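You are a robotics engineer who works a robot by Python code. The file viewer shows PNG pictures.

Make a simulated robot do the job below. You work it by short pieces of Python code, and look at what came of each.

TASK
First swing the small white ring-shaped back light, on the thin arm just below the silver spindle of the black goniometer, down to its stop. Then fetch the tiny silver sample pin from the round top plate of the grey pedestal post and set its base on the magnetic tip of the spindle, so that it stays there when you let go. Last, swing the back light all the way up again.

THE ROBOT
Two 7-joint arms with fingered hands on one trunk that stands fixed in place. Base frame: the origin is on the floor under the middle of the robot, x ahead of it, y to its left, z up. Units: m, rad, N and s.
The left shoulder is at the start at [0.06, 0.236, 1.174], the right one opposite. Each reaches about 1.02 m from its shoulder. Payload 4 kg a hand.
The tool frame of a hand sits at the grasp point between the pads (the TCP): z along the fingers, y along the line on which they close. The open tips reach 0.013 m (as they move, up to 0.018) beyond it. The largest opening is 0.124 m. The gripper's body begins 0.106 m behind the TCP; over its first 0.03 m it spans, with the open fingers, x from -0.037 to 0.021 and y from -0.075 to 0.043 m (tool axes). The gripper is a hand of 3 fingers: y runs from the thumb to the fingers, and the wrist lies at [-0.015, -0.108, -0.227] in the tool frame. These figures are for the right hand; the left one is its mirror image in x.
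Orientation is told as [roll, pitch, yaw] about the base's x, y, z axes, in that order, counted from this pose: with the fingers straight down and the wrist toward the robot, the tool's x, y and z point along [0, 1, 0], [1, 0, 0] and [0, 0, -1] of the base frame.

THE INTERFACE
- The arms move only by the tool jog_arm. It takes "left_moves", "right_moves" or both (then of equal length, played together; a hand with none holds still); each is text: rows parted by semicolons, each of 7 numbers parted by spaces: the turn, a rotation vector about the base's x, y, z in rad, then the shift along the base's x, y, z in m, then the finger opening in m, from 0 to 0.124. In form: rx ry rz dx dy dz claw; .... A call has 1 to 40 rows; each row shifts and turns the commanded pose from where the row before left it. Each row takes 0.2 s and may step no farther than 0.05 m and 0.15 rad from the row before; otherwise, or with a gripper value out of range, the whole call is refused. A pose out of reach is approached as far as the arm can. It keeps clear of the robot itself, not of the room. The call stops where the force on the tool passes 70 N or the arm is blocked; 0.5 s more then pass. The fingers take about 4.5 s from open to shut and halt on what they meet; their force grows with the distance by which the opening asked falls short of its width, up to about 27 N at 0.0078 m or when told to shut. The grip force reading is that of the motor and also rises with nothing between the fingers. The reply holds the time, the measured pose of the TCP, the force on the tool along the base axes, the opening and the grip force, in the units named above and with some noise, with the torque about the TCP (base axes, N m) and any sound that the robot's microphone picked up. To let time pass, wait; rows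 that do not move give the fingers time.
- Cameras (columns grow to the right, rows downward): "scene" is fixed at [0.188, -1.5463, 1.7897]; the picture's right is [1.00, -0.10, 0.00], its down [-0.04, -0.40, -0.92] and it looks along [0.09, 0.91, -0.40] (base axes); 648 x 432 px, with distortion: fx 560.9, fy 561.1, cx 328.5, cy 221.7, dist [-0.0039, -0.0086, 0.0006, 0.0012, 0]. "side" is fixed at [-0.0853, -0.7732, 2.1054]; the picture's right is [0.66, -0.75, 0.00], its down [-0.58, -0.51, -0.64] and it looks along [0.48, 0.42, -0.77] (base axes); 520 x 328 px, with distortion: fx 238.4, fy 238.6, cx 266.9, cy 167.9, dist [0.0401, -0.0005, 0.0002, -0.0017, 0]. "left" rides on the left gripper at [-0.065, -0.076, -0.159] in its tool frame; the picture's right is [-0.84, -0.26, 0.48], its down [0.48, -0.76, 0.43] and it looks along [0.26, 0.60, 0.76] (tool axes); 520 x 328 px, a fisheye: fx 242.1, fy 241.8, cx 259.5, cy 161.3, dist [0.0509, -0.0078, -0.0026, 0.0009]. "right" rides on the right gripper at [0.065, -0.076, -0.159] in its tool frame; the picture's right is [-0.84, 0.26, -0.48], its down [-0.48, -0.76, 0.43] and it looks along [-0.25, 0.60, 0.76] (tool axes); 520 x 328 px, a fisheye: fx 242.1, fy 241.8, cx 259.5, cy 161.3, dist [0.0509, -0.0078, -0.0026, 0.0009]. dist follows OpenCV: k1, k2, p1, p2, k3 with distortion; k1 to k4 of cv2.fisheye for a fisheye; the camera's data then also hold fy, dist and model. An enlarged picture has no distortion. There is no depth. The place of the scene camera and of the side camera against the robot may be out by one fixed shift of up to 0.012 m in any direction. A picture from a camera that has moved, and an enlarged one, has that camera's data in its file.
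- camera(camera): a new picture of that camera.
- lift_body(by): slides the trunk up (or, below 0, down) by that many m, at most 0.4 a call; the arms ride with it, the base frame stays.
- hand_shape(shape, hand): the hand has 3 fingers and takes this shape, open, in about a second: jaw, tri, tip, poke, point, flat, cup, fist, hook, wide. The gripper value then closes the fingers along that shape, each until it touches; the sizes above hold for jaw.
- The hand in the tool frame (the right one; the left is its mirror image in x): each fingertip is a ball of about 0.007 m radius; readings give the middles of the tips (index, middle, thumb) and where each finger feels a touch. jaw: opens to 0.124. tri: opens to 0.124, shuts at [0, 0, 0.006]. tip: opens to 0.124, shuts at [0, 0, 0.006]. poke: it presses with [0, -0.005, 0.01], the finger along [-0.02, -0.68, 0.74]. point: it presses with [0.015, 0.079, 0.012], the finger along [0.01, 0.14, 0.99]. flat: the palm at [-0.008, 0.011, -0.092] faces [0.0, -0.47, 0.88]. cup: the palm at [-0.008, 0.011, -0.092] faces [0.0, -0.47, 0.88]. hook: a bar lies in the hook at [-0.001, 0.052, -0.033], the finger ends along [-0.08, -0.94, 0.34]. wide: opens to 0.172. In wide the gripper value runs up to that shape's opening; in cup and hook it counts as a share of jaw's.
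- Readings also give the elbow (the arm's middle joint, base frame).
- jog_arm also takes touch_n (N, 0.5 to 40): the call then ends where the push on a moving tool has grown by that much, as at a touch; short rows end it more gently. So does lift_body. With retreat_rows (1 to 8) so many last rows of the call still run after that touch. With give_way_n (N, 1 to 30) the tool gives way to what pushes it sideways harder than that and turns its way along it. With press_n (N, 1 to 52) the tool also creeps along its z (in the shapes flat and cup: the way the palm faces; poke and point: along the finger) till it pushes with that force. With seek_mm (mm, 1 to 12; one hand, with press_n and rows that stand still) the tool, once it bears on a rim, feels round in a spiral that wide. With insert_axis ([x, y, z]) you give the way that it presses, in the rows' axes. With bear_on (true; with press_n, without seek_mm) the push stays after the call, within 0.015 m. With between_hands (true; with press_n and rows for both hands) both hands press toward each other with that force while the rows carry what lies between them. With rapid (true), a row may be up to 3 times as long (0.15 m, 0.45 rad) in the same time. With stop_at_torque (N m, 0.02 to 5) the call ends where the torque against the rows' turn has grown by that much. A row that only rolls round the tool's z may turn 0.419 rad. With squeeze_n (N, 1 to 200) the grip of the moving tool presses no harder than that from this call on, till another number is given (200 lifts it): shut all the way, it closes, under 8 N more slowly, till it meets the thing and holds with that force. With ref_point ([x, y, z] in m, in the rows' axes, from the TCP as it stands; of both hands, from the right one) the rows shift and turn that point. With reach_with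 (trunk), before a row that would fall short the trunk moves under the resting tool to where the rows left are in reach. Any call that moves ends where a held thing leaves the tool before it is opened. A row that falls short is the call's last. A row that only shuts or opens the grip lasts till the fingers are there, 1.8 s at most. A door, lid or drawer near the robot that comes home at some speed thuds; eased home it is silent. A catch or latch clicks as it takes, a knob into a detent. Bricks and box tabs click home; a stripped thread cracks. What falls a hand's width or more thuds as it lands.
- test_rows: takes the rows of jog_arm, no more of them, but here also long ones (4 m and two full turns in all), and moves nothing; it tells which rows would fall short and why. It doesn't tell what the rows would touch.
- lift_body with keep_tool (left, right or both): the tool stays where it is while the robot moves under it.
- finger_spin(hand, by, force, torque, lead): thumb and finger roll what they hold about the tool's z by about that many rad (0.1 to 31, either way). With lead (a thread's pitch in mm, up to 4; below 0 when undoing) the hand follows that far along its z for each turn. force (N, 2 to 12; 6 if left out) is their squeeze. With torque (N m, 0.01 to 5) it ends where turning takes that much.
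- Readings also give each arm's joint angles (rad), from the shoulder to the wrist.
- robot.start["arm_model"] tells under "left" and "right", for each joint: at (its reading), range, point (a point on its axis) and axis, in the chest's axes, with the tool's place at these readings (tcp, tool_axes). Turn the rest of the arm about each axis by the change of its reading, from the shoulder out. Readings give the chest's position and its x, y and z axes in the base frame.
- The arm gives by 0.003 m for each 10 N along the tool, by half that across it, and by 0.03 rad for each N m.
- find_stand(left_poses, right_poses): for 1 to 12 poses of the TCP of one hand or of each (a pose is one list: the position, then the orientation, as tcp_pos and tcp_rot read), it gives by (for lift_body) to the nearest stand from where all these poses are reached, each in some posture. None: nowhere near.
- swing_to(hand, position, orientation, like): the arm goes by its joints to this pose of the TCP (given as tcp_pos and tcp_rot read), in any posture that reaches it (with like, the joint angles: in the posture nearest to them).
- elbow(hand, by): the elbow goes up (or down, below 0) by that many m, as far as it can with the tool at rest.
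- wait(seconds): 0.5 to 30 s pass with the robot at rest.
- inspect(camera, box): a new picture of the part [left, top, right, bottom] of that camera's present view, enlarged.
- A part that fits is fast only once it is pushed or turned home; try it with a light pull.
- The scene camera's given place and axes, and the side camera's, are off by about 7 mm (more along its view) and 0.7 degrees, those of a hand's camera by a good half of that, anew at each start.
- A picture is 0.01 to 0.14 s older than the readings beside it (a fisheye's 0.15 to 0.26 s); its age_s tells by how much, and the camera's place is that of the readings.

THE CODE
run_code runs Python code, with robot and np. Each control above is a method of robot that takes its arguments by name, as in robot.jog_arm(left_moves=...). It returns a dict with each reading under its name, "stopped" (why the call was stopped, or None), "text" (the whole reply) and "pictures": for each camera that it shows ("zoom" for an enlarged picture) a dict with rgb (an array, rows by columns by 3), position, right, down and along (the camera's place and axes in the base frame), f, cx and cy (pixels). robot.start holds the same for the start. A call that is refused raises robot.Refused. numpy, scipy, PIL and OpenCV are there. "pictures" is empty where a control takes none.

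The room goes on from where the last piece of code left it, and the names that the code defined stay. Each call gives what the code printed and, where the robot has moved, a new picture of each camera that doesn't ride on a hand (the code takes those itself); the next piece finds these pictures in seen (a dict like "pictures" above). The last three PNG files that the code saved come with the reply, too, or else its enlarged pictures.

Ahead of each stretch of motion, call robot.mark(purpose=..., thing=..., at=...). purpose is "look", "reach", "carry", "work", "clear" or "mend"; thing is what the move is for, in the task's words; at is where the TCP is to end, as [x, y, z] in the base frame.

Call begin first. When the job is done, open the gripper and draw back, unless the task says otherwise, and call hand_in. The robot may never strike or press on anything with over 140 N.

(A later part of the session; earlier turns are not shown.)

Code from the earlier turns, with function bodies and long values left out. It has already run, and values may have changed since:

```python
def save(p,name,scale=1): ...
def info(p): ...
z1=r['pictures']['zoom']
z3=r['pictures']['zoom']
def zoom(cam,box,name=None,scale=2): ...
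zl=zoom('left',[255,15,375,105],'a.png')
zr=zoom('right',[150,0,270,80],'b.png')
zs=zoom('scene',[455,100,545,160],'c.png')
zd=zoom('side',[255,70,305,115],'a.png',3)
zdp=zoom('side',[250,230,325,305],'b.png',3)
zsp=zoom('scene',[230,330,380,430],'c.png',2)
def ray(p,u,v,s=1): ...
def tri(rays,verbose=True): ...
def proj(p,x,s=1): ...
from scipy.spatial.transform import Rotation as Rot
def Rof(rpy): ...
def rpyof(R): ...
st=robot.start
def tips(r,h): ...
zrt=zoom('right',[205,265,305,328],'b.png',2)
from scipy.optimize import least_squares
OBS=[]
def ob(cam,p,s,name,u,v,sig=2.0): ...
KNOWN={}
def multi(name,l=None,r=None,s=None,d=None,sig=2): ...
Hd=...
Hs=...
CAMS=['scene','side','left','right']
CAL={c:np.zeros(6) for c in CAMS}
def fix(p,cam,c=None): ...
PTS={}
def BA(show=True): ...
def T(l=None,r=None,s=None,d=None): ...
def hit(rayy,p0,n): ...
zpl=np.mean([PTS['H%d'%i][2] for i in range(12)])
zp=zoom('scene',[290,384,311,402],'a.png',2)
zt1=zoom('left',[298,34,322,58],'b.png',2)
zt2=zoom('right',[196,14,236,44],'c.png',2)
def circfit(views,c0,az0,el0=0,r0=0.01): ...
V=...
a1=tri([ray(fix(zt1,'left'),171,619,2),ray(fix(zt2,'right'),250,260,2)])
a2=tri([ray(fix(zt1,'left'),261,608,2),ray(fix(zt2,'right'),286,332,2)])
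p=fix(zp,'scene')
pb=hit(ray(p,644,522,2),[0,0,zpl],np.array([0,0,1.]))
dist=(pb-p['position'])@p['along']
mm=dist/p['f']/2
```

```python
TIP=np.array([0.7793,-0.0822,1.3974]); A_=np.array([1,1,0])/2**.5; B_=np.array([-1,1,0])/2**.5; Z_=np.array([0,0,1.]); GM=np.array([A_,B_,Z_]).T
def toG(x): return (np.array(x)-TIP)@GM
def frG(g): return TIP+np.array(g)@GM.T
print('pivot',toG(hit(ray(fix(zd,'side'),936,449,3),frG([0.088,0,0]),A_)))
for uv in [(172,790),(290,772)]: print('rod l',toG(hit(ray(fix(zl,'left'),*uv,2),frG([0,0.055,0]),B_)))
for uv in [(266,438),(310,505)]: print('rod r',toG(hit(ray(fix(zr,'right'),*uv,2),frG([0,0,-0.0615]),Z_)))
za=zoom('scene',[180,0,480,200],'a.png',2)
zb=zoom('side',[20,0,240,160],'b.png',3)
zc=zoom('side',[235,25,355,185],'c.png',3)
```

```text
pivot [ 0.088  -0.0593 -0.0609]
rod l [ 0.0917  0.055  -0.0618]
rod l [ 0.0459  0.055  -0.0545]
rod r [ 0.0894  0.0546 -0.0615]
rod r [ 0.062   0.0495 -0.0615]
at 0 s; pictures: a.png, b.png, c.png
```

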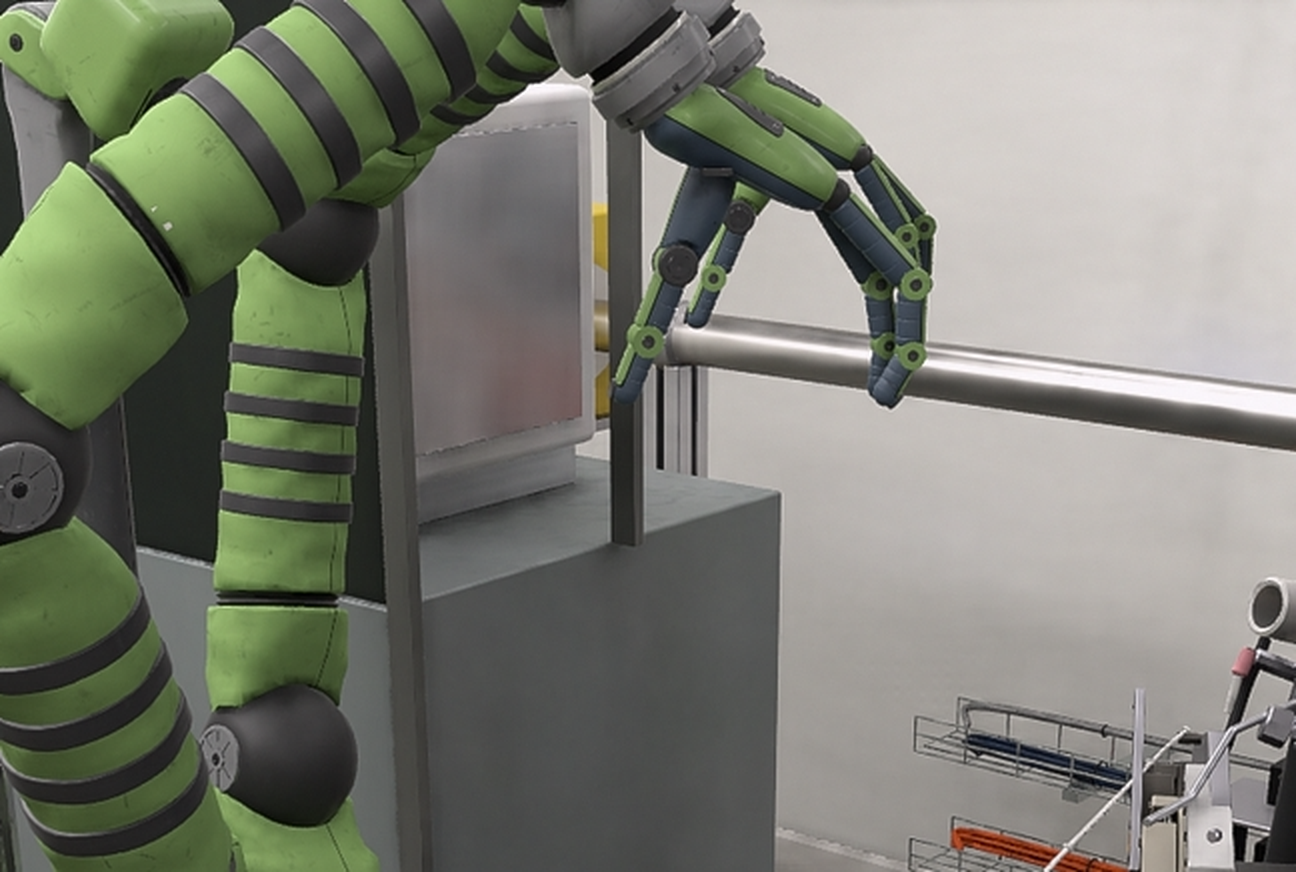

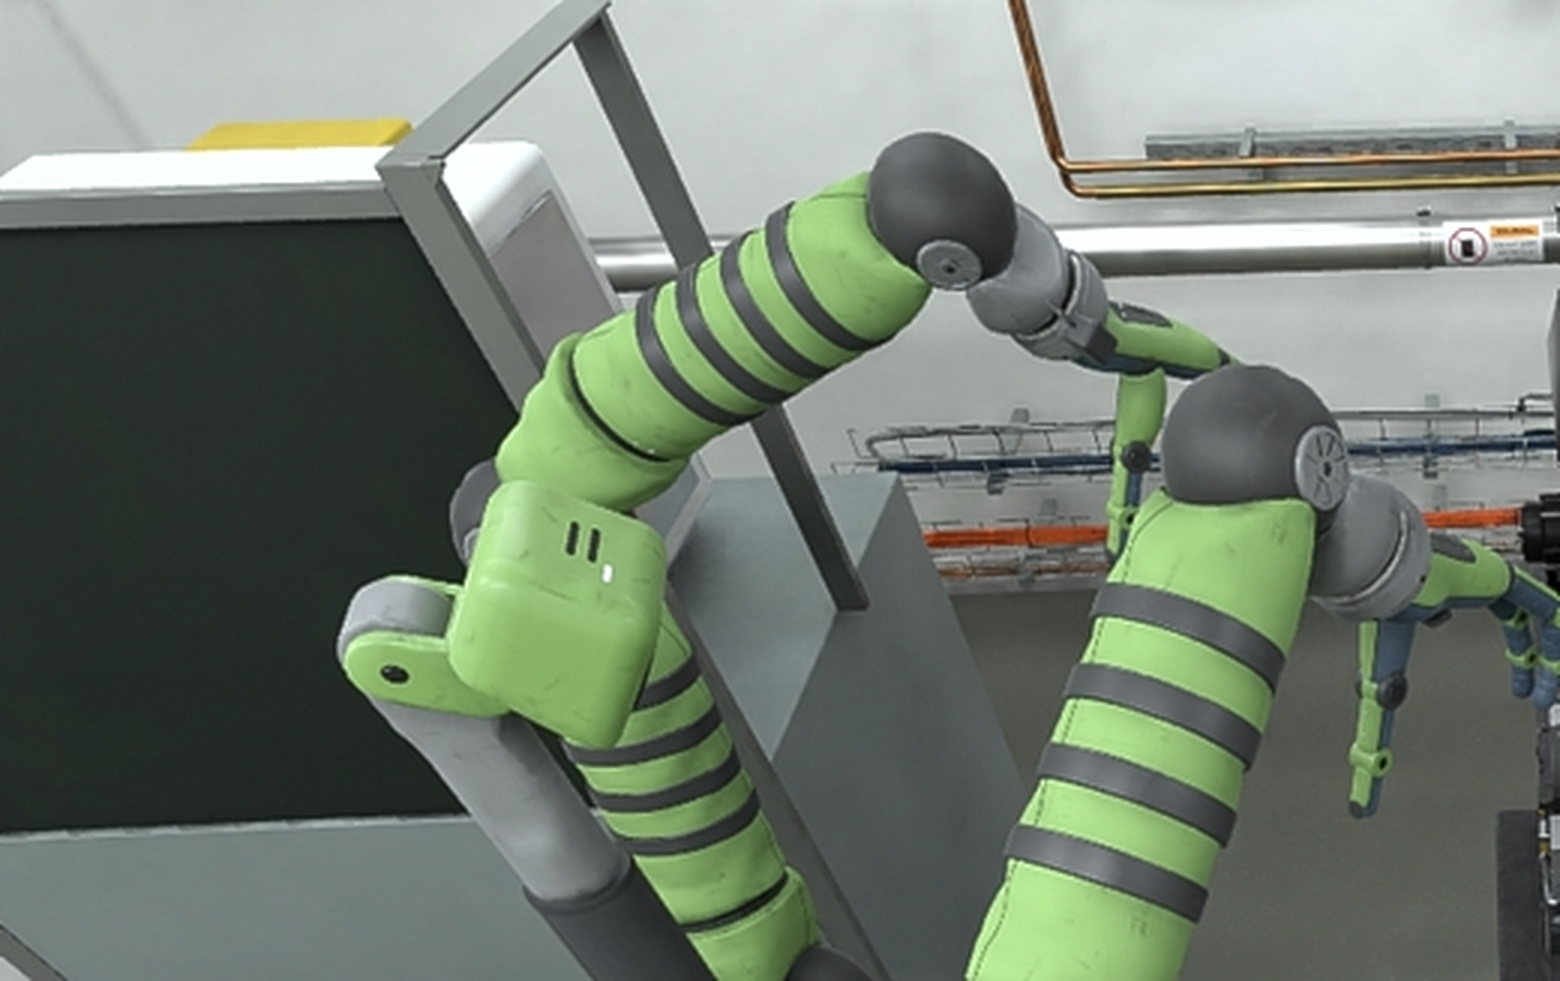

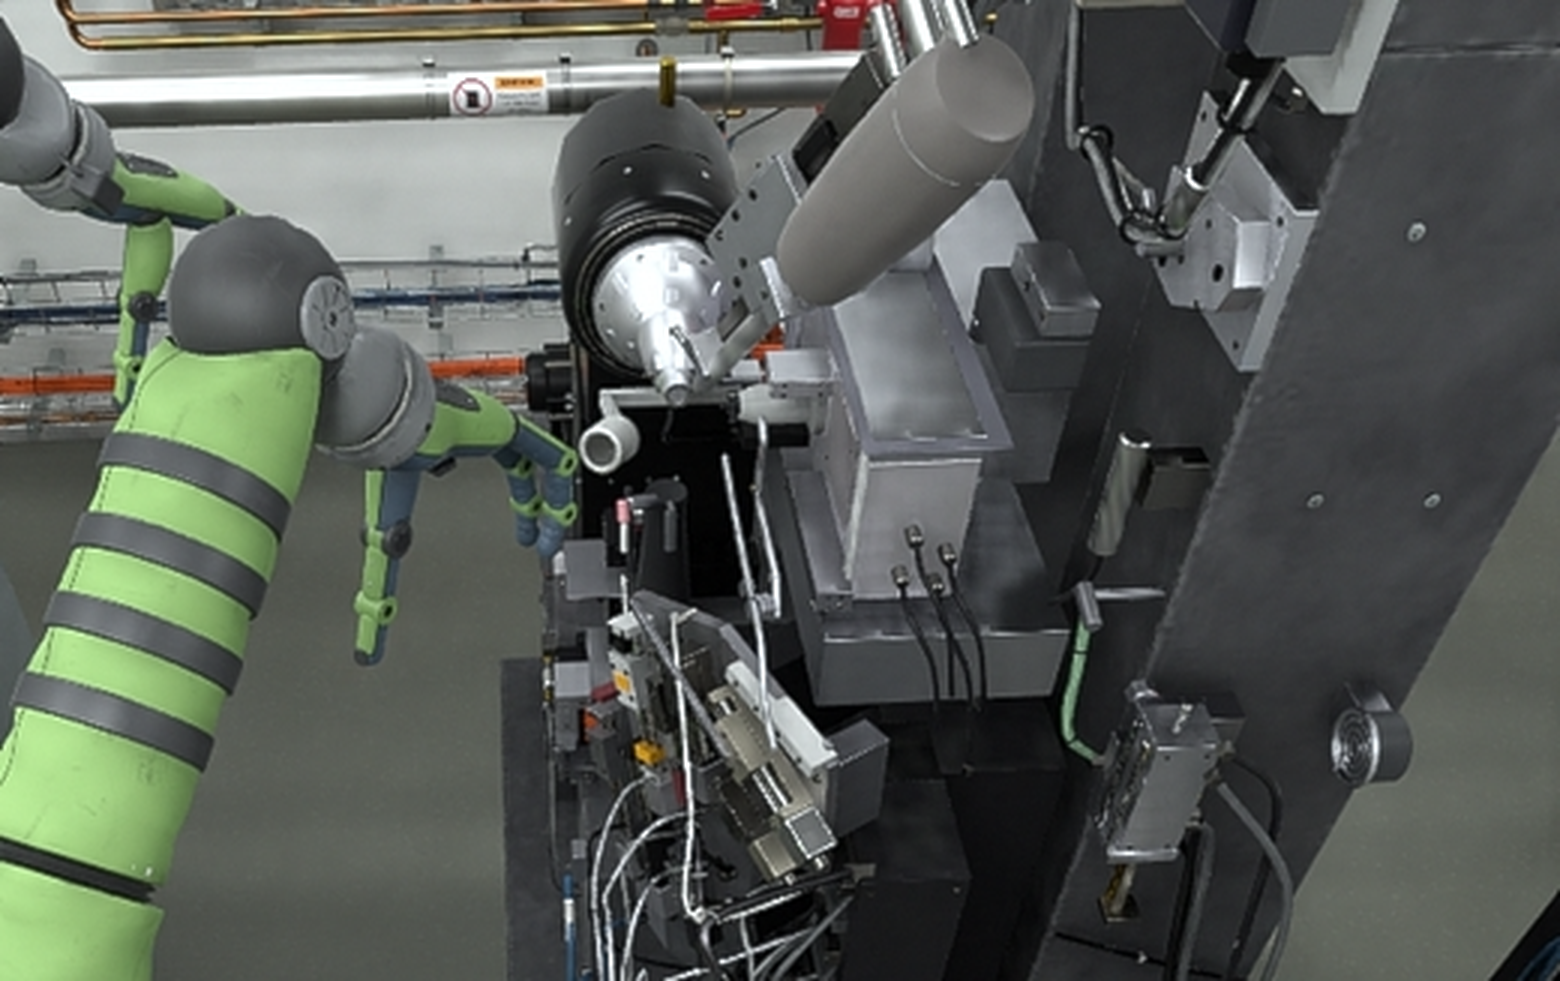

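```python
def plane(p,s,q1,q2):
    o,d1=ray(p,*q1,s);_,d2=ray(p,*q2,s);n=np.cross(d1,d2);return o,n/np.linalg.norm(n)
pl=[plane(fix(zl,'left'),2,(172,789),(290,773)),plane(fix(zr,'right'),2,(266,438),(310,507)),plane(fix(zd,'side'),3,(493,462),(513,520))]
for a in [0.09,0.07,0.06,0.05,0.04,0.03]:
    M=np.array([n for o,n in pl]+[A_*10]);b=np.array([n@o for o,n in pl]+[10*A_@frG([a,0,0])])
    x=np.linalg.lstsq(M,b,rcond=None)[0];print(toG(x),proj(fix(zl,'left'),x,2),proj(fix(zs,'scene'),x,2))
for s_,d_ in [((780,492),(897,474)),((636,545),(868,608))]:
    x=tri([ray(fix(za,'scene'),*s_,2),ray(fix(zb,'side'),*d_,3)]);print(x,toG(x[0]))
print('near corner',hit(ray(fix(za,'scene'),420,602,2),x[0],Z_))
def axes_left(phi,psi=0):
    z=-np.cos(phi)*B_-np.sin(phi)*Z_; y=-np.sin(phi)*B_+np.cos(phi)*Z_
    return Rot.from_rotvec(Z_*psi).as_matrix()@np.array([np.cross(y,z),y,z]).T
def fmt(rows): return '; '.join(' '.join('%.5f'%v for v in r) for r in rows)
def longrow(p0,R0,p1,R1,g): return list(Rot.from_matrix(R1@R0.T).as_rotvec())+list(np.array(p1)-p0)+[g]
pL=np.array(st['left_tcp_pos']);RL=Rof(st['left_tcp_rot'])
for phi in [20,40,55]:
    r=robot.test_rows(left_moves=fmt([longrow(pL,RL,frG([0.06,0.055,-0.058]),axes_left(np.radians(phi)),0.04)]))
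    print(phi,r)
ze=zoom('left',[370,45,500,190],'a.png',2); zf=zoom('right',[170,85,300,210],'b.png',2); zg=zoom('scene',[400,140,540,250],'c.png',2)
```

```text
[ 0.09    0.0549 -0.0612] [175.7516 788.58  ] [525.3357 550.5986]
[ 0.07    0.0524 -0.0606] [232.259  780.2258] [493.9614 570.5626]
[ 0.06    0.0511 -0.0603] [261.4727 775.9067] [478.0475 580.6889]
[ 0.05    0.0498 -0.06  ] [291.3558 771.4887] [461.9796 590.9132]
[ 0.04    0.0486 -0.0597] [321.9315 766.9683] [445.7554 601.2369]
[ 0.03    0.0473 -0.0594] [353.2241 762.3419] [429.3725 611.6616]
(array([0.5254, 0.8106, 1.2372]), array([0.0006, 0.0006])) [ 0.4518  0.8108 -0.1602]
(array([0.3659, 0.6023, 1.2418]), array([0.0005, 0.0005])) [ 0.1917  0.7763 -0.1556]
near corner [0.1702 0.4322 1.2418]
20 {'stopped': None, 'text': 'every row is in reach\nleft fingertips at the last pose, as now bent (base frame): [[0.797, -0.026, 1.403], [0.809, -0.014, 1.403], [0.768, 0.015, 1.274]]', 'every row is in reach': '', 'left fingertips at the last pose, as now bent (base frame)': [[0.797, -0.026, 1.403], [0.809, -0.014, 1.403], [0.768, 0.015, 1.274]], 'pictures': {}}
40 {'stopped': None, 'text': 'every row is in reach\nleft fingertips at the last pose, as now bent (base frame): [[0.812, -0.04, 1.389], [0.824, -0.028, 1.389], [0.753, 0.029, 1.286]]', 'every row is in reach': '', 'left fingertips at the last pose, as now bent (base frame)': [[0.812, -0.04, 1.389], [0.824, -0.028, 1.389], [0.753, 0.029, 1.286]], 'pictures': {}}
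55 {'stopped': None, 'text': 'every row is in reach\nleft fingertips at the last pose, as now bent (base frame): [[0.819, -0.048, 1.375], [0.831, -0.036, 1.375], [0.744, 0.038, 1.298]]', 'every row is in reach': '', 'left fingertips at the last pose, as now bent (base frame)': [[0.819, -0.048, 1.375], [0.831, -0.036, 1.375], [0.744, 0.038, 1.298]], 'pictures': {}}
at 0 s; pictures: scene, side, a.png, b.png, c.png
```

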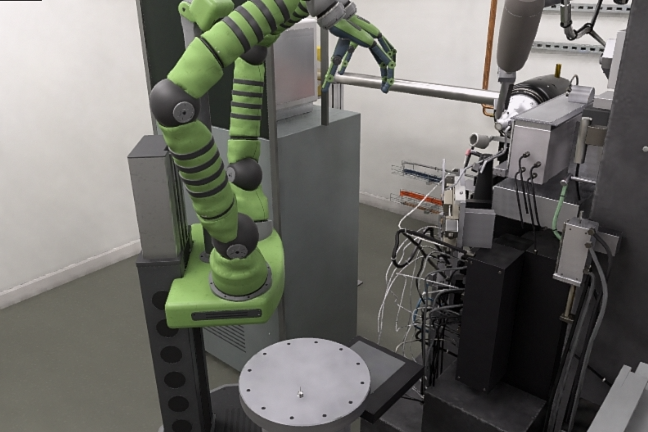

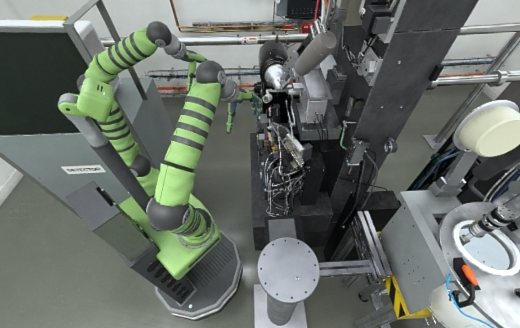

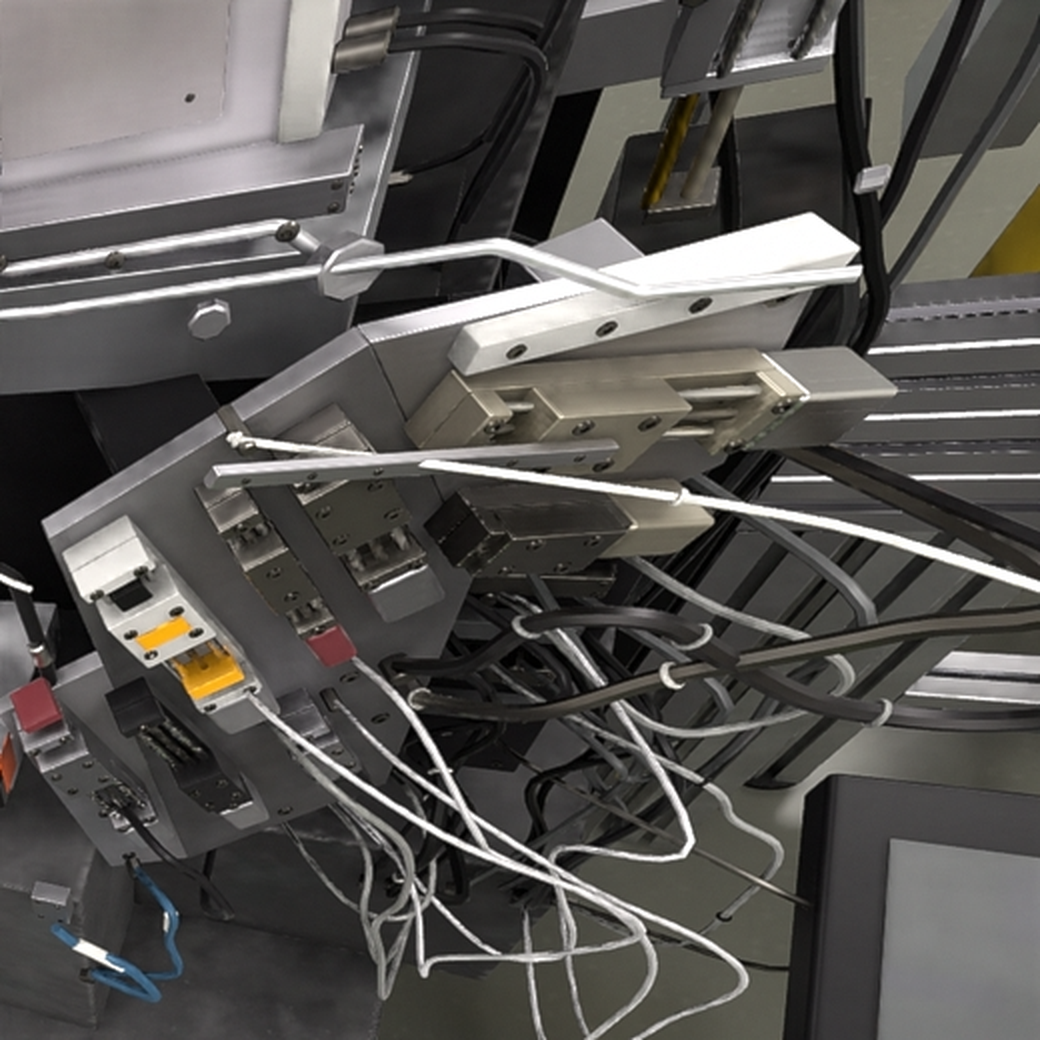

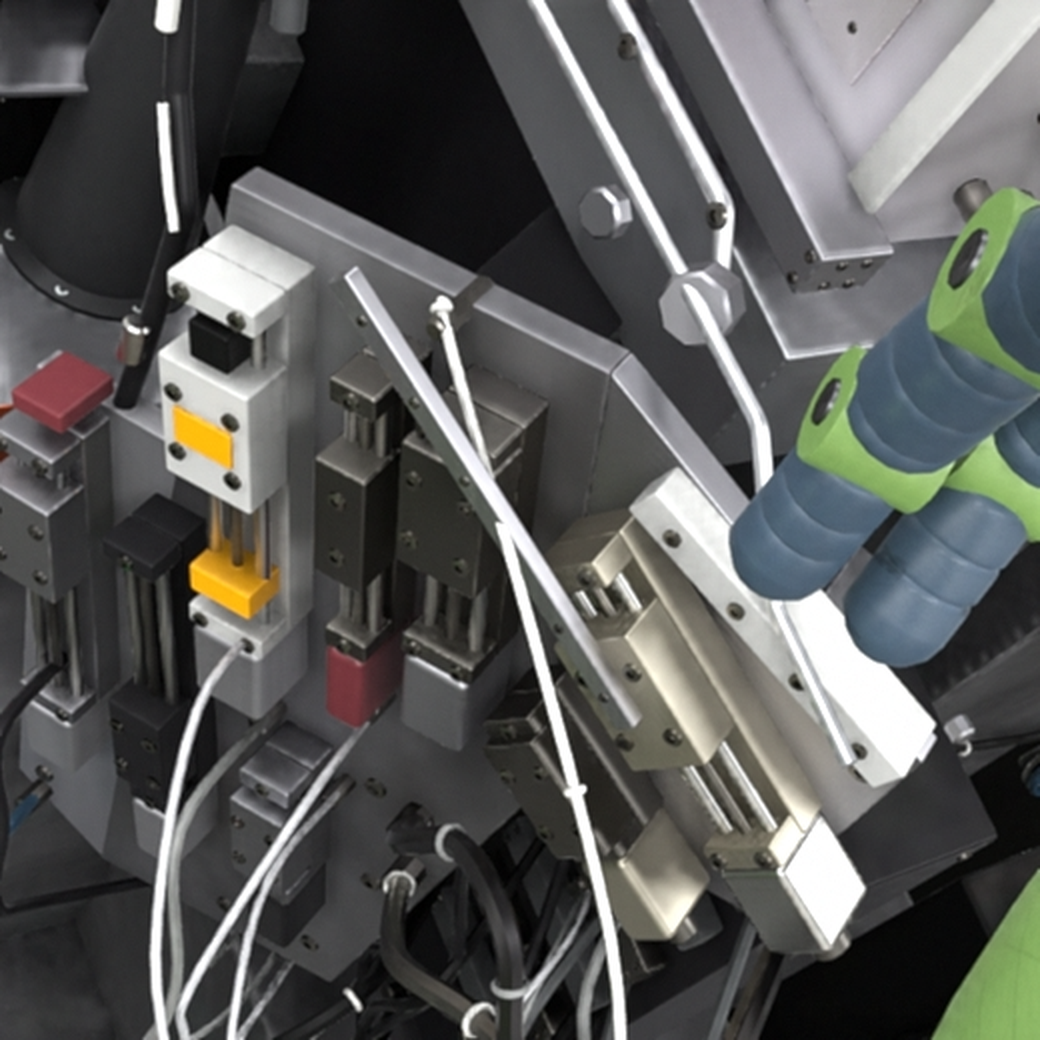

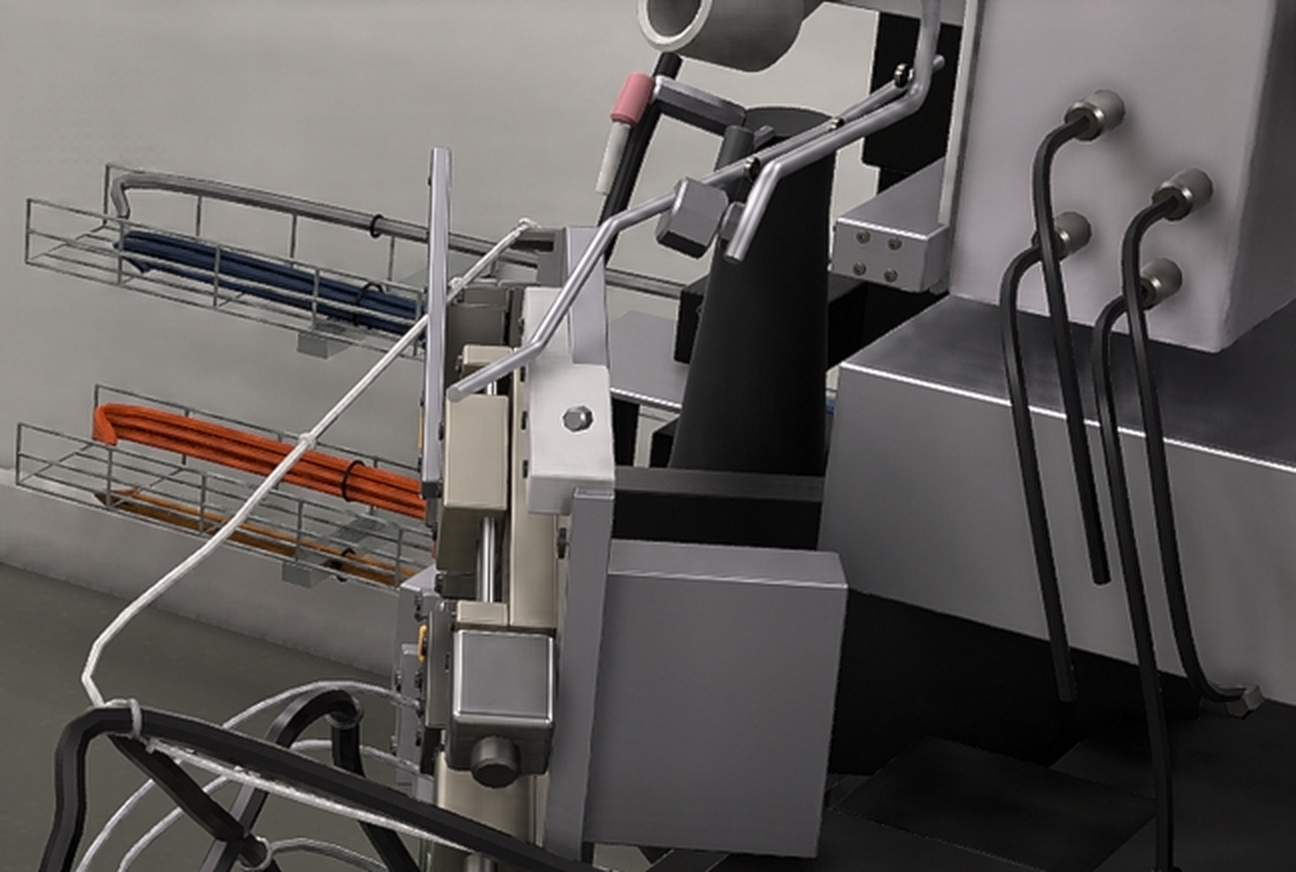

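```python
def T2(l=None,r=None,s=None):
    R=[]
    if l: R.append(ray(fix(ze,'left'),*l,2))
    if r: R.append(ray(fix(zf,'right'),*r,2))
    if s: R.append(ray(fix(zg,'scene'),*s,2))
    x,e=tri(R); return toG(x),x,e
print('bar top',T2((215,470),(351,272),(441,149)))
print('bar low',T2((616,445),(633,720),(432,483)))
print('cable clip',T2((236,438),(441,307),(525,222)))
print('cable tie',T2((680,497),(574,790),(307,440)))
print('plate c1',T2((43,520),(255,168)))
print('plate c2',T2((372,343),(611,372)))
print('white stage',T2((63,555),(168,270)))
print('tube end',T2((860,272),(848,762),(455,395)))
print('tube bend',T2((497,246),(758,420),(610,225)))
print('hex',T2((335,267),(690,290)))
print('tube screw',T2((288,231),(716,215),(752,165)))
print('box corner',T2((322,137),(875,212),(950,292)))
for nm,kw in dict(cryoblk1=dict(l=(516,150),r=(738,360),d=(768,256)),cryoblk2=dict(l=(655,184),r=(778,505),d=(829,387)),cryoblk3=dict(l=(543,91),r=(770,349),d=(789,234)),cryoblk4=dict(l=(679,120),r=(812,497),d=(862,366)),cryotip=dict(l=(578,280),r=(718,508),s=(606,268),d=(822,412)),tubebend=dict(l=(868,160),r=(900,712),s=(733,455),d=(1050,590)),tubebend2=dict(l=(855,310),r=(842,778),s=(728,660)),rodend2=dict(l=(545,185),r=(738,412))).items():
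    x,e=T(**kw);print(nm,toG(x),e)
x=tri([ray(fix(zs,'scene'),793,262,2),ray(fix(zd,'side'),1408,652,3)]);print('lid corner',toG(x[0]),x[1])
x=tri([ray(fix(z1,'scene'),251,35,1),ray(fix(zd,'side'),1115,168,3)]);print('cryo clamp',toG(x[0]),x[1])
x=tri([ray(fix(z1,'scene'),249,54,1),ray(fix(zd,'side'),1072,193,3)]);print('cryo clamp',toG(x[0]),x[1])
```

```text
bar top (array([-0.195 ,  0.0528, -0.0539]), array([ 0.6041, -0.1828,  1.3435]), array([0.0005, 0.0003, 0.0005]))
bar low (array([-0.3113, -0.0143, -0.1179]), array([ 0.5693, -0.3124,  1.2795]), array([0.0009, 0.0009, 0.0004]))
cable clip (array([-0.1967,  0.0199, -0.0718]), array([ 0.6261, -0.2072,  1.3256]), array([0.0005, 0.0004, 0.0002]))
cable tie (array([-0.3278,  0.0199, -0.1073]), array([ 0.5334, -0.2999,  1.2901]), array([0.0002, 0.0001, 0.0002]))
plate c1 (array([-0.1269,  0.0383, -0.1018]), array([ 0.6625, -0.1449,  1.2956]), array([0.0005, 0.0005]))
plate c2 (array([-0.2321, -0.0113, -0.0566]), array([ 0.6232, -0.2543,  1.3408]), array([0.0004, 0.0004]))
white stage (array([-0.144 ,  0.0618, -0.111 ]), array([ 0.6338, -0.1404,  1.2864]), array([0.0101, 0.0101]))
tube end (array([-0.3512, -0.0408, -0.0712]), array([ 0.5598, -0.3594,  1.3262]), array([0.0007, 0.0007, 0.0003]))
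tube bend (array([-0.2601, -0.04  , -0.0435]), array([ 0.6237, -0.2944,  1.3539]), array([0.0007, 0.0007, 0.0002]))
hex (array([-0.2151, -0.0417, -0.0466]), array([ 0.6566, -0.2638,  1.3508]), array([0.0003, 0.0003]))
tube screw (array([-0.1972, -0.055 , -0.0378]), array([ 0.6788, -0.2605,  1.3596]), array([0.    , 0.0004, 0.0004]))
box corner (array([-0.1969, -0.1276, -0.0555]), array([ 0.7303, -0.3116,  1.3419]), array([0.0036, 0.0066, 0.0089]))
cryoblk1 [-0.0416  0.0007  0.074 ] [0.0003 0.0008 0.0007]
cryoblk2 [-0.0631 -0.0115  0.0531] [0.0007 0.0006 0.0003]
cryoblk3 [-0.0483 -0.0026  0.0826] [0.0003 0.0005 0.0003]
cryoblk4 [-0.0676 -0.0176  0.0608] [0.0003 0.0006 0.0005]
cryotip [-0.0405 -0.0123  0.0329] [0.0003 0.0007 0.0012 0.0006]
tubebend [-0.0895 -0.0603  0.0158] [0.0004 0.0002 0.001  0.0007]
tubebend2 [-0.0815 -0.0615 -0.0218] [0.0005 0.0031 0.0027]
rodend2 [-0.0427 -0.0046  0.0621] [0.0003 0.0003]
lid corner [-0.2069 -0.1135  0.0792] [0.0004 0.0004]
cryo clamp [-0.1578 -0.0533  0.1584] [0.0005 0.0005]
cryo clamp [-0.1446 -0.0476  0.1456] [0.0005 0.0005]
at 0 s; pictures: none, as the robot has not moved
```

```python
AM=st['arm_model']; last=st
def FK(h,q,chest=None):
    m=AM[h]; R=np.eye(3); t=np.zeros(3); P=[];Ax=[]
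    ch=np.array(last['chest position']) if chest is None else chest
    for i in range(7):
        p=np.array(m['point'][i]);a=np.array(m['axis'][i]);a=a/np.linalg.norm(a)
        P.append(R@p+t+ch);Ax.append(R@a)
        Ri=Rot.from_rotvec(a*(q[i]-m['at'][i])).as_matrix()
        t=t+R@(p-Ri@p);R=R@Ri
    return R@np.array(m['tcp'])+t+ch,R@np.array(m['tool_axes']).T,np.array(P),np.array(Ax)
def IK(h,q,p,R,it=60,chest=None):
    q=np.array(q,float);rg=np.array(AM[h]['range'])
    for k in range(it):
        x,Rx,P,Ax=FK(h,q,chest)
        e=np.r_[p-x,0.3*Rot.from_matrix(R@Rx.T).as_rotvec()]
        if np.linalg.norm(e)<1e-5:break
        J=np.vstack([np.cross(Ax,x-P).T,0.3*Ax.T])
        q=np.clip(q+J.T@np.linalg.solve(J@J.T+1e-4*np.eye(6),e),rg[:,0],rg[:,1])
    return q,np.linalg.norm(e)
from scipy.spatial.transform import RotationSpline,Slerp
from scipy.interpolate import CubicSpline,PchipInterpolator
def path(way,step=0.03,rstep=0.1,ease=True):
    # way: list of (p,R,g); smooth path, returns poses
    P=np.array([w[0] for w in way]);Rs=Rot.from_matrix([w[1] for w in way]);g=np.array([w[2] for w in way])
    d=[max(np.linalg.norm(P[i+1]-P[i])/step,(Rs[i+1]*Rs[i].inv()).magnitude()/rstep,0.3) for i in range(len(P)-1)]
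    t=np.r_[0,np.cumsum(d)]; n=int(np.ceil(t[-1]))
    w=np.ones(n)
    if ease and n>=3: w=np.r_[0.35,0.7,np.ones(n-2),0.7,0.35]
    s=np.r_[0,np.cumsum(w)]/w.sum()*t[-1]; s=np.clip(s,0,t[-1])
    pp=CubicSpline(t,P,bc_type='natural')(s); rr=(RotationSpline(t,Rs) if len(way)>2 else Slerp(t,Rs))(s).as_matrix()
    return list(zip(pp,rr,np.interp(s,t,g)))
def rows(ps): return [longrow(ps[i][0],ps[i][1],*ps[i+1]) for i in range(len(ps)-1)]
def sim(h,ps,q=None,every=2):
    q=last[h+'_joint angles'] if q is None else q
    for i,(p,R,g) in enumerate(ps):
        q,e=IK(h,q,p,R);P=FK(h,q)[2]
        if i%every==0 or i==len(ps)-1: print(i,np.round(q,2),'elb',np.round(P[3],3),'wr',np.round(P[5],3),round(e,4))
    return q
for phi,psi in [(35,0),(35,15),(45,20)]:
    R1=axes_left(np.radians(phi),np.radians(psi)); g=frG([0.066,0.052,-0.0605])
    ps=path([(pL,RL,0.124),(g-R1[:,2]*0.08,R1,0.04),(g,R1,0.04)]);print(phi,psi);sim('left',ps)
x=tri([ray(fix(za,'scene'),420,602,2),ray(fix(zb,'side'),772,765,3)]);print(x)
print(hit(ray(fix(zb,'side'),440,165,3),[0.3659,0.6023,1.24],B_))
```

```text
35 0
0 [-0.84  0.07  0.06  1.33 -0.7   1.54  0.74] elb [0.103 0.322 1.563] wr [0.326 0.091 1.755] 0.0
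2 [-0.8   0.03  0.04  1.41 -0.69  1.36  0.68] elb [0.096 0.335 1.56 ] wr [0.338 0.11  1.734] 0.0
4 [-0.73 -0.03 -0.03  1.56 -0.64  0.98  0.54] elb [0.082 0.356 1.555] wr [0.365 0.151 1.687] 0.0
6 [-0.67 -0.05 -0.14  1.69 -0.47  0.57  0.29] elb [0.079 0.366 1.552] wr [0.4   0.192 1.629] 0.0
8 [-0.67  0.   -0.31  1.76  0.34  0.26 -0.61] elb [0.097 0.359 1.553] wr [0.445 0.225 1.567] 0.0
10 [-0.52  0.12 -0.31  1.77  1.52  0.4  -1.85] elb [0.14  0.34  1.552] wr [0.498 0.245 1.506] 0.0
12 [-0.43  0.27 -0.31  1.72  1.81  0.62 -2.18] elb [0.194 0.319 1.542] wr [0.549 0.245 1.454] 0.0
14 [-0.4   0.41 -0.3   1.64  1.93  0.71 -2.29] elb [0.242 0.295 1.526] wr [0.591 0.224 1.413] 0.0
16 [-0.4   0.52 -0.29  1.58  2.01  0.7  -2.35] elb [0.276 0.273 1.509] wr [0.619 0.193 1.385] 0.0
17 [-0.4   0.54 -0.28  1.56  2.03  0.7  -2.36] elb [0.283 0.268 1.505] wr [0.625 0.187 1.379] 0.0
35 15
0 [-0.84  0.07  0.06  1.33 -0.7   1.54  0.74] elb [0.103 0.322 1.563] wr [0.326 0.091 1.755] 0.0
2 [-0.81  0.04  0.04  1.42 -0.72  1.37  0.71] elb [0.097 0.333 1.561] wr [0.336 0.102 1.732] 0.0
4 [-0.76 -0.02 -0.01  1.59 -0.76  0.99  0.69] elb [0.085 0.351 1.557] wr [0.357 0.126 1.678] 0.0
6 [-0.69 -0.04 -0.07  1.75 -0.86  0.57  0.7 ] elb [0.081 0.36  1.554] wr [0.385 0.151 1.614] 0.0
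8 [-0.62  0.01 -0.14  1.86 -1.29  0.17  1.06] elb [0.098 0.353 1.555] wr [0.423 0.17  1.546] 0.0
10 [ 0.47  0.19  0.94  1.89 -2.86  0.23  2.43] elb [0.161 0.383 1.533] wr [0.47  0.179 1.483] 0.0
12 [ 0.6   0.51  1.19  1.84 -2.86  0.38  2.12] elb [0.252 0.433 1.465] wr [0.518 0.173 1.432] 0.0
14 [ 0.51  0.7   1.17  1.75 -2.86  0.43  1.96] elb [0.312 0.43  1.417] wr [0.561 0.152 1.396] 0.0
16 [ 0.46  0.78  1.15  1.69 -2.86  0.44  1.89] elb [0.338 0.42  1.396] wr [0.582 0.138 1.379] 0.0
45 20
0 [-0.84  0.07  0.06  1.33 -0.7   1.54  0.74] elb [0.103 0.322 1.563] wr [0.326 0.091 1.755] 0.0
2 [-0.82  0.06  0.04  1.38 -0.71  1.4   0.71] elb [0.103 0.326 1.562] wr [0.341 0.097 1.737] 0.0
4 [-0.76  0.05  0.    1.49 -0.74  1.09  0.67] elb [0.102 0.334 1.56 ] wr [0.369 0.111 1.696] 0.0
6 [-0.7   0.05 -0.04  1.6  -0.79  0.75  0.64] elb [0.106 0.338 1.559] wr [0.401 0.126 1.646] 0.0
8 [-0.65  0.09 -0.1   1.69 -0.89  0.41  0.68] elb [0.121 0.332 1.558] wr [0.439 0.139 1.591] 0.0
10 [-0.72  0.17 -0.29  1.72 -1.27  0.11  1.03] elb [0.147 0.311 1.558] wr [0.481 0.145 1.536] 0.0
12 [-1.16  0.42 -0.99  1.71 -0.99 -0.28  0.94] elb [0.164 0.212 1.56 ] wr [0.523 0.141 1.486] 0.0
14 [-1.07  0.59 -0.99  1.65 -0.87 -0.41  0.92] elb [0.204 0.164 1.541] wr [0.562 0.125 1.443] 0.0
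16 [-1.03  0.67 -0.98  1.61 -0.82 -0.44  0.92] elb [0.224 0.143 1.527] wr [0.581 0.115 1.421] 0.0
(array([0.1762, 0.4525, 1.2398]), array([0.0072, 0.0072]))
[0.1768 0.4132 1.7447]
at 0 s; pictures: none, as the robot has not moved
```

```python
def axes_ins(roll,yaw=0):
    z=A_; y=-np.cos(roll)*B_-np.sin(roll)*Z_
    R=np.array([np.cross(y,z),y,z]).T
    return R@Rot.from_rotvec([yaw,0,0]).as_matrix()
PIN=np.array([0.2034,-0.6788,1.0315])
pR=np.array(st['right_tcp_pos']);RR=Rof(st['right_tcp_rot'])
for dz in [-0.18,-0.25]:
    last=dict(st); last['chest position']=np.array(st['chest position'])+[0,0,dz]
    for phi,psi in [(35,0),(45,0),(45,10)]:
        R1=axes_left(np.radians(phi),np.radians(psi)); g=frG([0.066,0.052,-0.0605])
        ps=path([(pL+[0,0,dz],RL,0.124),(g-R1[:,2]*0.07,R1,0.04),(g,R1,0.04),(g+[0,0,-0.06],R1,0.04)]);print(dz,phi,psi);sim('left',ps,every=3)
    Rg=Rof([0,0,-0.9])
    ps=path([(pR+[0,0,dz],RR,0.1),(PIN+[0,0,0.08],Rg,0.04),(PIN+[0,0,0.012],Rg,0.04)]);print('right');q=sim('right',ps,every=4)
    Ri=axes_ins(np.radians(28))
    ps=path([(PIN+[0,0,0.012],Rg,0.04),(PIN+[0,0,0.1],Rg,0.04),(frG([-0.2,0.15,0.03]),Ri,0),(TIP,Ri,0)]);q=sim('right',ps,q,every=4)
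last=st
```

```text
75] 0.0
3 [-0.78  0.04  0.02  1.34 -0.66  1.28  0.57] elb [0.099 0.335 1.38 ] wr [0.348 0.132 1.57 ] 0.0
6 [-0.66  0.01 -0.07  1.39 -0.41  0.82  0.22] elb [0.096 0.35  1.376] wr [0.394 0.196 1.541] 0.0
9 [-0.5   0.08 -0.12  1.39  0.3   0.51 -0.54] elb [0.124 0.343 1.374] wr [0.463 0.242 1.493] 0.0
12 [-0.27  0.25  0.02  1.3   0.99  0.5  -1.28] elb [0.19  0.33  1.361] wr [0.545 0.246 1.443] 0.0
15 [-0.24  0.44  0.1   1.17  1.13  0.46 -1.49] elb [0.26  0.304 1.334] wr [0.613 0.201 1.398] 0.0
18 [-0.11  0.49  0.26  1.3   1.38  0.39 -1.84] elb [0.277 0.319 1.32 ] wr [0.626 0.185 1.33 ] 0.0
19 [-0.08  0.48  0.29  1.34  1.44  0.39 -1.91] elb [0.277 0.323 1.319] wr [0.625 0.187 1.319] 0.0
-0.18 45 0
0 [-0.84  0.07  0.06  1.33 -0.7   1.54  0.74] elb [0.103 0.322 1.383] wr [0.326 0.091 1.575] 0.0
3 [-0.77  0.09  0.02  1.26 -0.63  1.31  0.52] elb [0.113 0.322 1.381] wr [0.363 0.128 1.579] 0.0
6 [-0.6   0.13 -0.02  1.2  -0.34  0.93  0.11] elb [0.135 0.322 1.378] wr [0.428 0.185 1.564] 0.0
9 [-0.36  0.25  0.06  1.1   0.15  0.71 -0.45] elb [0.186 0.318 1.365] wr [0.509 0.224 1.527] 0.0
12 [-0.21  0.43  0.21  0.98  0.42  0.64 -0.81] elb [0.253 0.309 1.337] wr [0.587 0.22  1.479] 0.0
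15 [-0.2   0.55  0.26  0.98  0.45  0.53 -0.9 ] elb [0.293 0.292 1.315] wr [0.633 0.179 1.42 ] 0.0
18 [-0.06  0.53  0.4   1.19  0.56  0.39 -1.09] elb [0.29  0.32  1.311] wr [0.633 0.179 1.361] 0.0
-0.18 45 10
0 [-0.84  0.07  0.06  1.33 -0.7   1.54  0.74] elb [0.103 0.322 1.383] wr [0.326 0.091 1.575] 0.0
3 [-0.78  0.09  0.03  1.27 -0.68  1.33  0.58] elb [0.114 0.319 1.382] wr [0.358 0.116 1.579] 0.0
6 [-0.66  0.12 -0.01  1.23 -0.52  0.94  0.3 ] elb [0.13  0.319 1.379] wr [0.412 0.157 1.564] 0.0
9 [-0.47  0.21  0.03  1.2  -0.18  0.61 -0.11] elb [0.166 0.314 1.372] wr [0.481 0.186 1.526] 0.0
12 [-0.29  0.36  0.19  1.12  0.1   0.44 -0.47] elb [0.225 0.306 1.352] wr [0.554 0.181 1.478] 0.0
15 [-0.26  0.49  0.23  1.11  0.12  0.33 -0.54] elb [0.27  0.289 1.331] wr [0.605 0.149 1.419] 0.0
18 [-0.13  0.47  0.36  1.29  0.17  0.18 -0.65] elb [0.27  0.313 1.326] wr [0.604 0.149 1.361] 0.0
right
0 [-0.12 -0.31  0.37  1.46 -0.45  1.51  0.3 ] elb [-0.028 -0.365  1.362] wr [ 0.253 -0.271  1.59 ] 0.0
4 [-0.07 -0.47  0.17  1.55 -0.45  1.48  0.21] elb [-0.086 -0.366  1.343] wr [ 0.213 -0.356  1.567] 0.0
8 [-0.   -0.59 -0.06  1.62 -0.54  1.41  0.15] elb [-0.127 -0.358  1.326] wr [ 0.171 -0.455  1.529] 0.0
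12 [ 0.07 -0.62 -0.27  1.67 -0.62  1.28  0.16] elb [-0.141 -0.351  1.32 ] wr [ 0.143 -0.535  1.478] 0.0
16 [ 0.11 -0.62 -0.46  1.78 -0.7   1.08  0.21] elb [-0.144 -0.347  1.319] wr [ 0.128 -0.588  1.405] 0.0
20 [ 0.14 -0.62 -0.63  1.99 -0.78  0.81  0.28] elb [-0.145 -0.347  1.318] wr [ 0.124 -0.605  1.301] 0.0
22 [ 0.15 -0.61 -0.67  2.06 -0.81  0.72  0.3 ] elb [-0.143 -0.348  1.32 ] wr [ 0.125 -0.604  1.27 ] 0.0
0 [ 0.15 -0.61 -0.67  2.06 -0.81  0.72  0.3 ] elb [-0.143 -0.348  1.32 ] wr [ 0.125 -0.604  1.27 ] 0.0
4 [ 0.13 -0.62 -0.55  1.86 -0.73  0.96  0.24] elb [-0.144 -0.348  1.319] wr [ 0.125 -0.604  1.359] 0.0
8 [ 0.12 -0.6  -0.39  1.64 -0.6   1.23  0.29] elb [-0.136 -0.347  1.325] wr [ 0.122 -0.581  1.459] 0.0
12 [ 0.14 -0.6  -0.23  1.51 -0.41  1.42  0.51] elb [-0.13  -0.339  1.33 ] wr [ 0.119 -0.536  1.526] 0.0
16 [ 0.17 -0.63 -0.05  1.54 -0.19  1.41  0.86] elb [-0.138 -0.324  1.33 ] wr [ 0.125 -0.47   1.551] 0.0
20 [ 0.21 -0.67  0.15  1.69  0.01  1.17  1.24] elb [-0.149 -0.302  1.328] wr [ 0.15  -0.384  1.536] 0.0
24 [ 0.31 -0.64  0.4   1.84  0.14  0.79  1.55] elb [-0.133 -0.279  1.342] wr [ 0.205 -0.29   1.501] 0.0
28 [ 0.55 -0.51  0.75  1.85  0.16  0.45  1.79] elb [-0.07  -0.255  1.372] wr [ 0.289 -0.212  1.467] 0.0
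32 [ 1.08 -0.36  1.29  1.69  0.05  0.31  1.93] elb [ 0.033 -0.242  1.393] wr [ 0.396 -0.176  1.45 ] 0.0
36 [ 1.92 -0.38  2.04  1.4   0.15  0.33  1.82] elb [ 0.15  -0.224  1.384] wr [ 0.515 -0.17   1.439] 0.0
38 [ 2.09 -0.44  2.17  1.31  0.21  0.35  1.76] elb [ 0.181 -0.217  1.375] wr [ 0.547 -0.17   1.435] 0.0
-0.25 35 0
0 [-0.84  0.07  0.06  1.33 -0.7   1.54  0.74] elb [0.103 0.322 1.313] wr [0.326 0.091 1.505] 0.0
3 [-0.78  0.06  0.03  1.27 -0.65  1.32  0.55] elb [0.105 0.328 1.311] wr [0.348 0.132 1.516] 0.0
6 [-0.65  0.06 -0.04  1.23 -0.4   0.93  0.19] elb [0.112 0.336 1.308] wr [0.394 0.196 1.509] 0.0
9 [-0.46  0.14 -0.03  1.17  0.16  0.65 -0.4 ] elb [0.146 0.331 1.303] wr [0.463 0.242 1.48 ] 0.0
12 [-0.25  0.31  0.12  1.03  0.62  0.59 -0.91] elb [0.214 0.32  1.284] wr [0.545 0.246 1.44 ] 0.0
15 [-0.24  0.51  0.19  0.89  0.69  0.54 -1.03] elb [0.28  0.29  1.254] wr [0.613 0.201 1.398] 0.0
18 [-0.11  0.51  0.36  1.1   0.84  0.39 -1.3 ] elb [0.285 0.313 1.246] wr [0.626 0.185 1.33 ] 0.0
19 [-0.07  0.51  0.41  1.14  0.88  0.37 -1.36] elb [0.284 0.32  1.245] wr [0.625 0.187 1.319] 0.0
-0.25 45 0
0 [-0.84  0.07  0.06  1.33 -0.7   1.54  0.74] elb [0.103 0.322 1.313] wr [0.326 0.091 1.505] 0.0
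3 [-0.77  0.11  0.03  1.18 -0.63  1.36  0.5 ] elb [0.12  0.314 1.312] wr [0.362 0.128 1.527] 0.0
6 [-0.6   0.2   0.02  0.99 -0.35  1.08  0.1 ] elb [0.157 0.305 1.307] wr [0.426 0.186 1.537] 0.0
9 [-0.38  0.36  0.12  0.77  0.02  0.93 -0.33] elb [0.222 0.293 1.286] wr [0.505 0.225 1.519] 0.0
12 [-0.29  0.59  0.24  0.51  0.18  0.91 -0.58] elb [0.298 0.266 1.244] wr [0.584 0.221 1.481] 0.0
15 [-0.28  0.67  0.27  0.58  0.2   0.77 -0.65] elb [0.323 0.253 1.225] wr [0.633 0.179 1.421] 0.0
18 [-0.15  0.57  0.37  0.94  0.3   0.54 -0.8 ] elb [0.3   0.296 1.239] wr [0.633 0.179 1.361] 0.0
-0.25 45 10
0 [-0.84  0.07  0.06  1.33 -0.7   1.54  0.74] elb [0.103 0.322 1.313] wr [0.326 0.091 1.505] 0.0
3 [-0.79  0.12  0.04  1.19 -0.68  1.38  0.55] elb [0.12  0.311 1.313] wr [0.357 0.117 1.527] 0.0
6 [-0.66  0.19  0.03  1.03 -0.51  1.09  0.25] elb [0.15  0.301 1.309] wr [0.409 0.158 1.537] 0.0
9 [-0.48  0.3   0.09  0.9  -0.24  0.83 -0.08] elb [0.196 0.292 1.297] wr [0.477 0.186 1.519] 0.0
12 [-0.35  0.46  0.2   0.77 -0.06  0.69 -0.34] elb [0.255 0.277 1.271] wr [0.551 0.183 1.48 ] 0.0
15 [-0.33  0.57  0.23  0.78 -0.04  0.56 -0.39] elb [0.291 0.26  1.25 ] wr [0.604 0.149 1.421] 0.0
18 [-0.24  0.5   0.29  1.07  0.01  0.36 -0.45] elb [0.274 0.291 1.258] wr [0.604 0.149 1.361] 0.0
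right
0 [-0.12 -0.31  0.37  1.46 -0.45  1.51  0.3 ] elb [-0.028 -0.365  1.292] wr [ 0.253 -0.271  1.52 ] 0.0
4 [-0.07 -0.45  0.18  1.5  -0.46  1.52  0.2 ] elb [-0.079 -0.366  1.276] wr [ 0.211 -0.361  1.511] 0.0
8 [ 0.01 -0.54 -0.05  1.49 -0.54  1.49  0.13] elb [-0.111 -0.359  1.264] wr [ 0.167 -0.464  1.49 ] 0.0
12 [ 0.07 -0.56 -0.26  1.51 -0.61  1.37  0.13] elb [-0.12  -0.355  1.261] wr [ 0.14  -0.545  1.45 ] 0.0
16 [ 0.11 -0.58 -0.44  1.63 -0.67  1.18  0.18] elb [-0.129 -0.352  1.257] wr [ 0.127 -0.595  1.38 ] 0.0
20 [ 0.13 -0.62 -0.56  1.88 -0.74  0.94  0.24] elb [-0.144 -0.347  1.249] wr [ 0.125 -0.604  1.281] 0.0
21 [ 0.14 -0.62 -0.57  1.91 -0.74  0.91  0.25] elb [-0.145 -0.346  1.249] wr [ 0.125 -0.604  1.27 ] 0.0
0 [ 0.14 -0.62 -0.57  1.91 -0.74  0.91  0.25] elb [-0.145 -0.346  1.249] wr [ 0.125 -0.604  1.27 ] 0.0
4 [ 0.11 -0.58 -0.47  1.68 -0.68  1.13  0.2 ] elb [-0.131 -0.352  1.256] wr [ 0.125 -0.604  1.359] 0.0
8 [ 0.11 -0.52 -0.34  1.4  -0.57  1.4   0.24] elb [-0.106 -0.355  1.268] wr [ 0.122 -0.581  1.459] 0.0
12 [ 0.12 -0.48 -0.18  1.22 -0.4   1.61  0.49] elb [-0.089 -0.352  1.277] wr [ 0.119 -0.536  1.526] 0.0
16 [ 0.16 -0.5   0.01  1.24 -0.21  1.6   0.89] elb [-0.094 -0.338  1.279] wr [ 0.125 -0.47   1.551] 0.0
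20 [ 0.2  -0.55  0.22  1.42 -0.04  1.33  1.31] elb [-0.11  -0.317  1.277] wr [ 0.15  -0.384  1.536] 0.0
24 [ 0.31 -0.54  0.46  1.58  0.04  0.95  1.65] elb [-0.101 -0.293  1.286] wr [ 0.205 -0.29   1.501] 0.0
28 [ 0.56 -0.43  0.81  1.61 -0.01  0.63  1.93] elb [-0.044 -0.27   1.309] wr [ 0.289 -0.212  1.467] 0.0
32 [ 1.17 -0.27  1.46  1.46 -0.18  0.51  2.11] elb [ 0.056 -0.263  1.324] wr [ 0.396 -0.175  1.45 ] 0.0
36 [ 2.03 -0.41  2.14  1.14  0.1   0.54  1.87] elb [ 0.169 -0.22   1.309] wr [ 0.515 -0.17   1.439] 0.0
38 [ 2.17 -0.48  2.23  1.03  0.18  0.56  1.82] elb [ 0.202 -0.21   1.298] wr [ 0.547 -0.17   1.435] 0.0
at 0 s; pictures: none, as the robot has not moved
```

```python
def axdist(ry,p0=None,ax=A_):
    p0=TIP if p0 is None else p0
    o,d=ry;n=np.cross(d,ax);n/=np.linalg.norm(n);t=np.linalg.lstsq(np.array([d,-ax]).T,p0-o,rcond=None)[0];return round(t[1],4),round(abs((o-p0)@n),4)
for uv in [(440,506),(385,528),(260,578),(165,592),(130,640),(40,690),(60,727),(100,340),(40,325),(160,390),(260,383)]: print(uv,axdist(ray(fix(zl,'left'),*uv,2)))
zh=zoom('left',[285,75,355,150],'a.png',2); zi=zoom('right',[135,40,210,105],'b.png',2)
```

```text
(440, 506) (np.float64(0.0012), np.float64(0.0112))
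(385, 528) (np.float64(0.0174), np.float64(0.0151))
(260, 578) (np.float64(0.0573), np.float64(0.0246))
(165, 592) (np.float64(0.0906), np.float64(0.0261))
(130, 640) (np.float64(0.1037), np.float64(0.0387))
(40, 690) (np.float64(0.1391), np.float64(0.0516))
(60, 727) (np.float64(0.1303), np.float64(0.0629))
(100, 340) (np.float64(0.1048), np.float64(0.0416))
(40, 325) (np.float64(0.1249), np.float64(0.0483))
(160, 390) (np.float64(0.0869), np.float64(0.0266))
(260, 383) (np.float64(0.0539), np.float64(0.0242))
at 0 s; pictures: a.png, b.png
```

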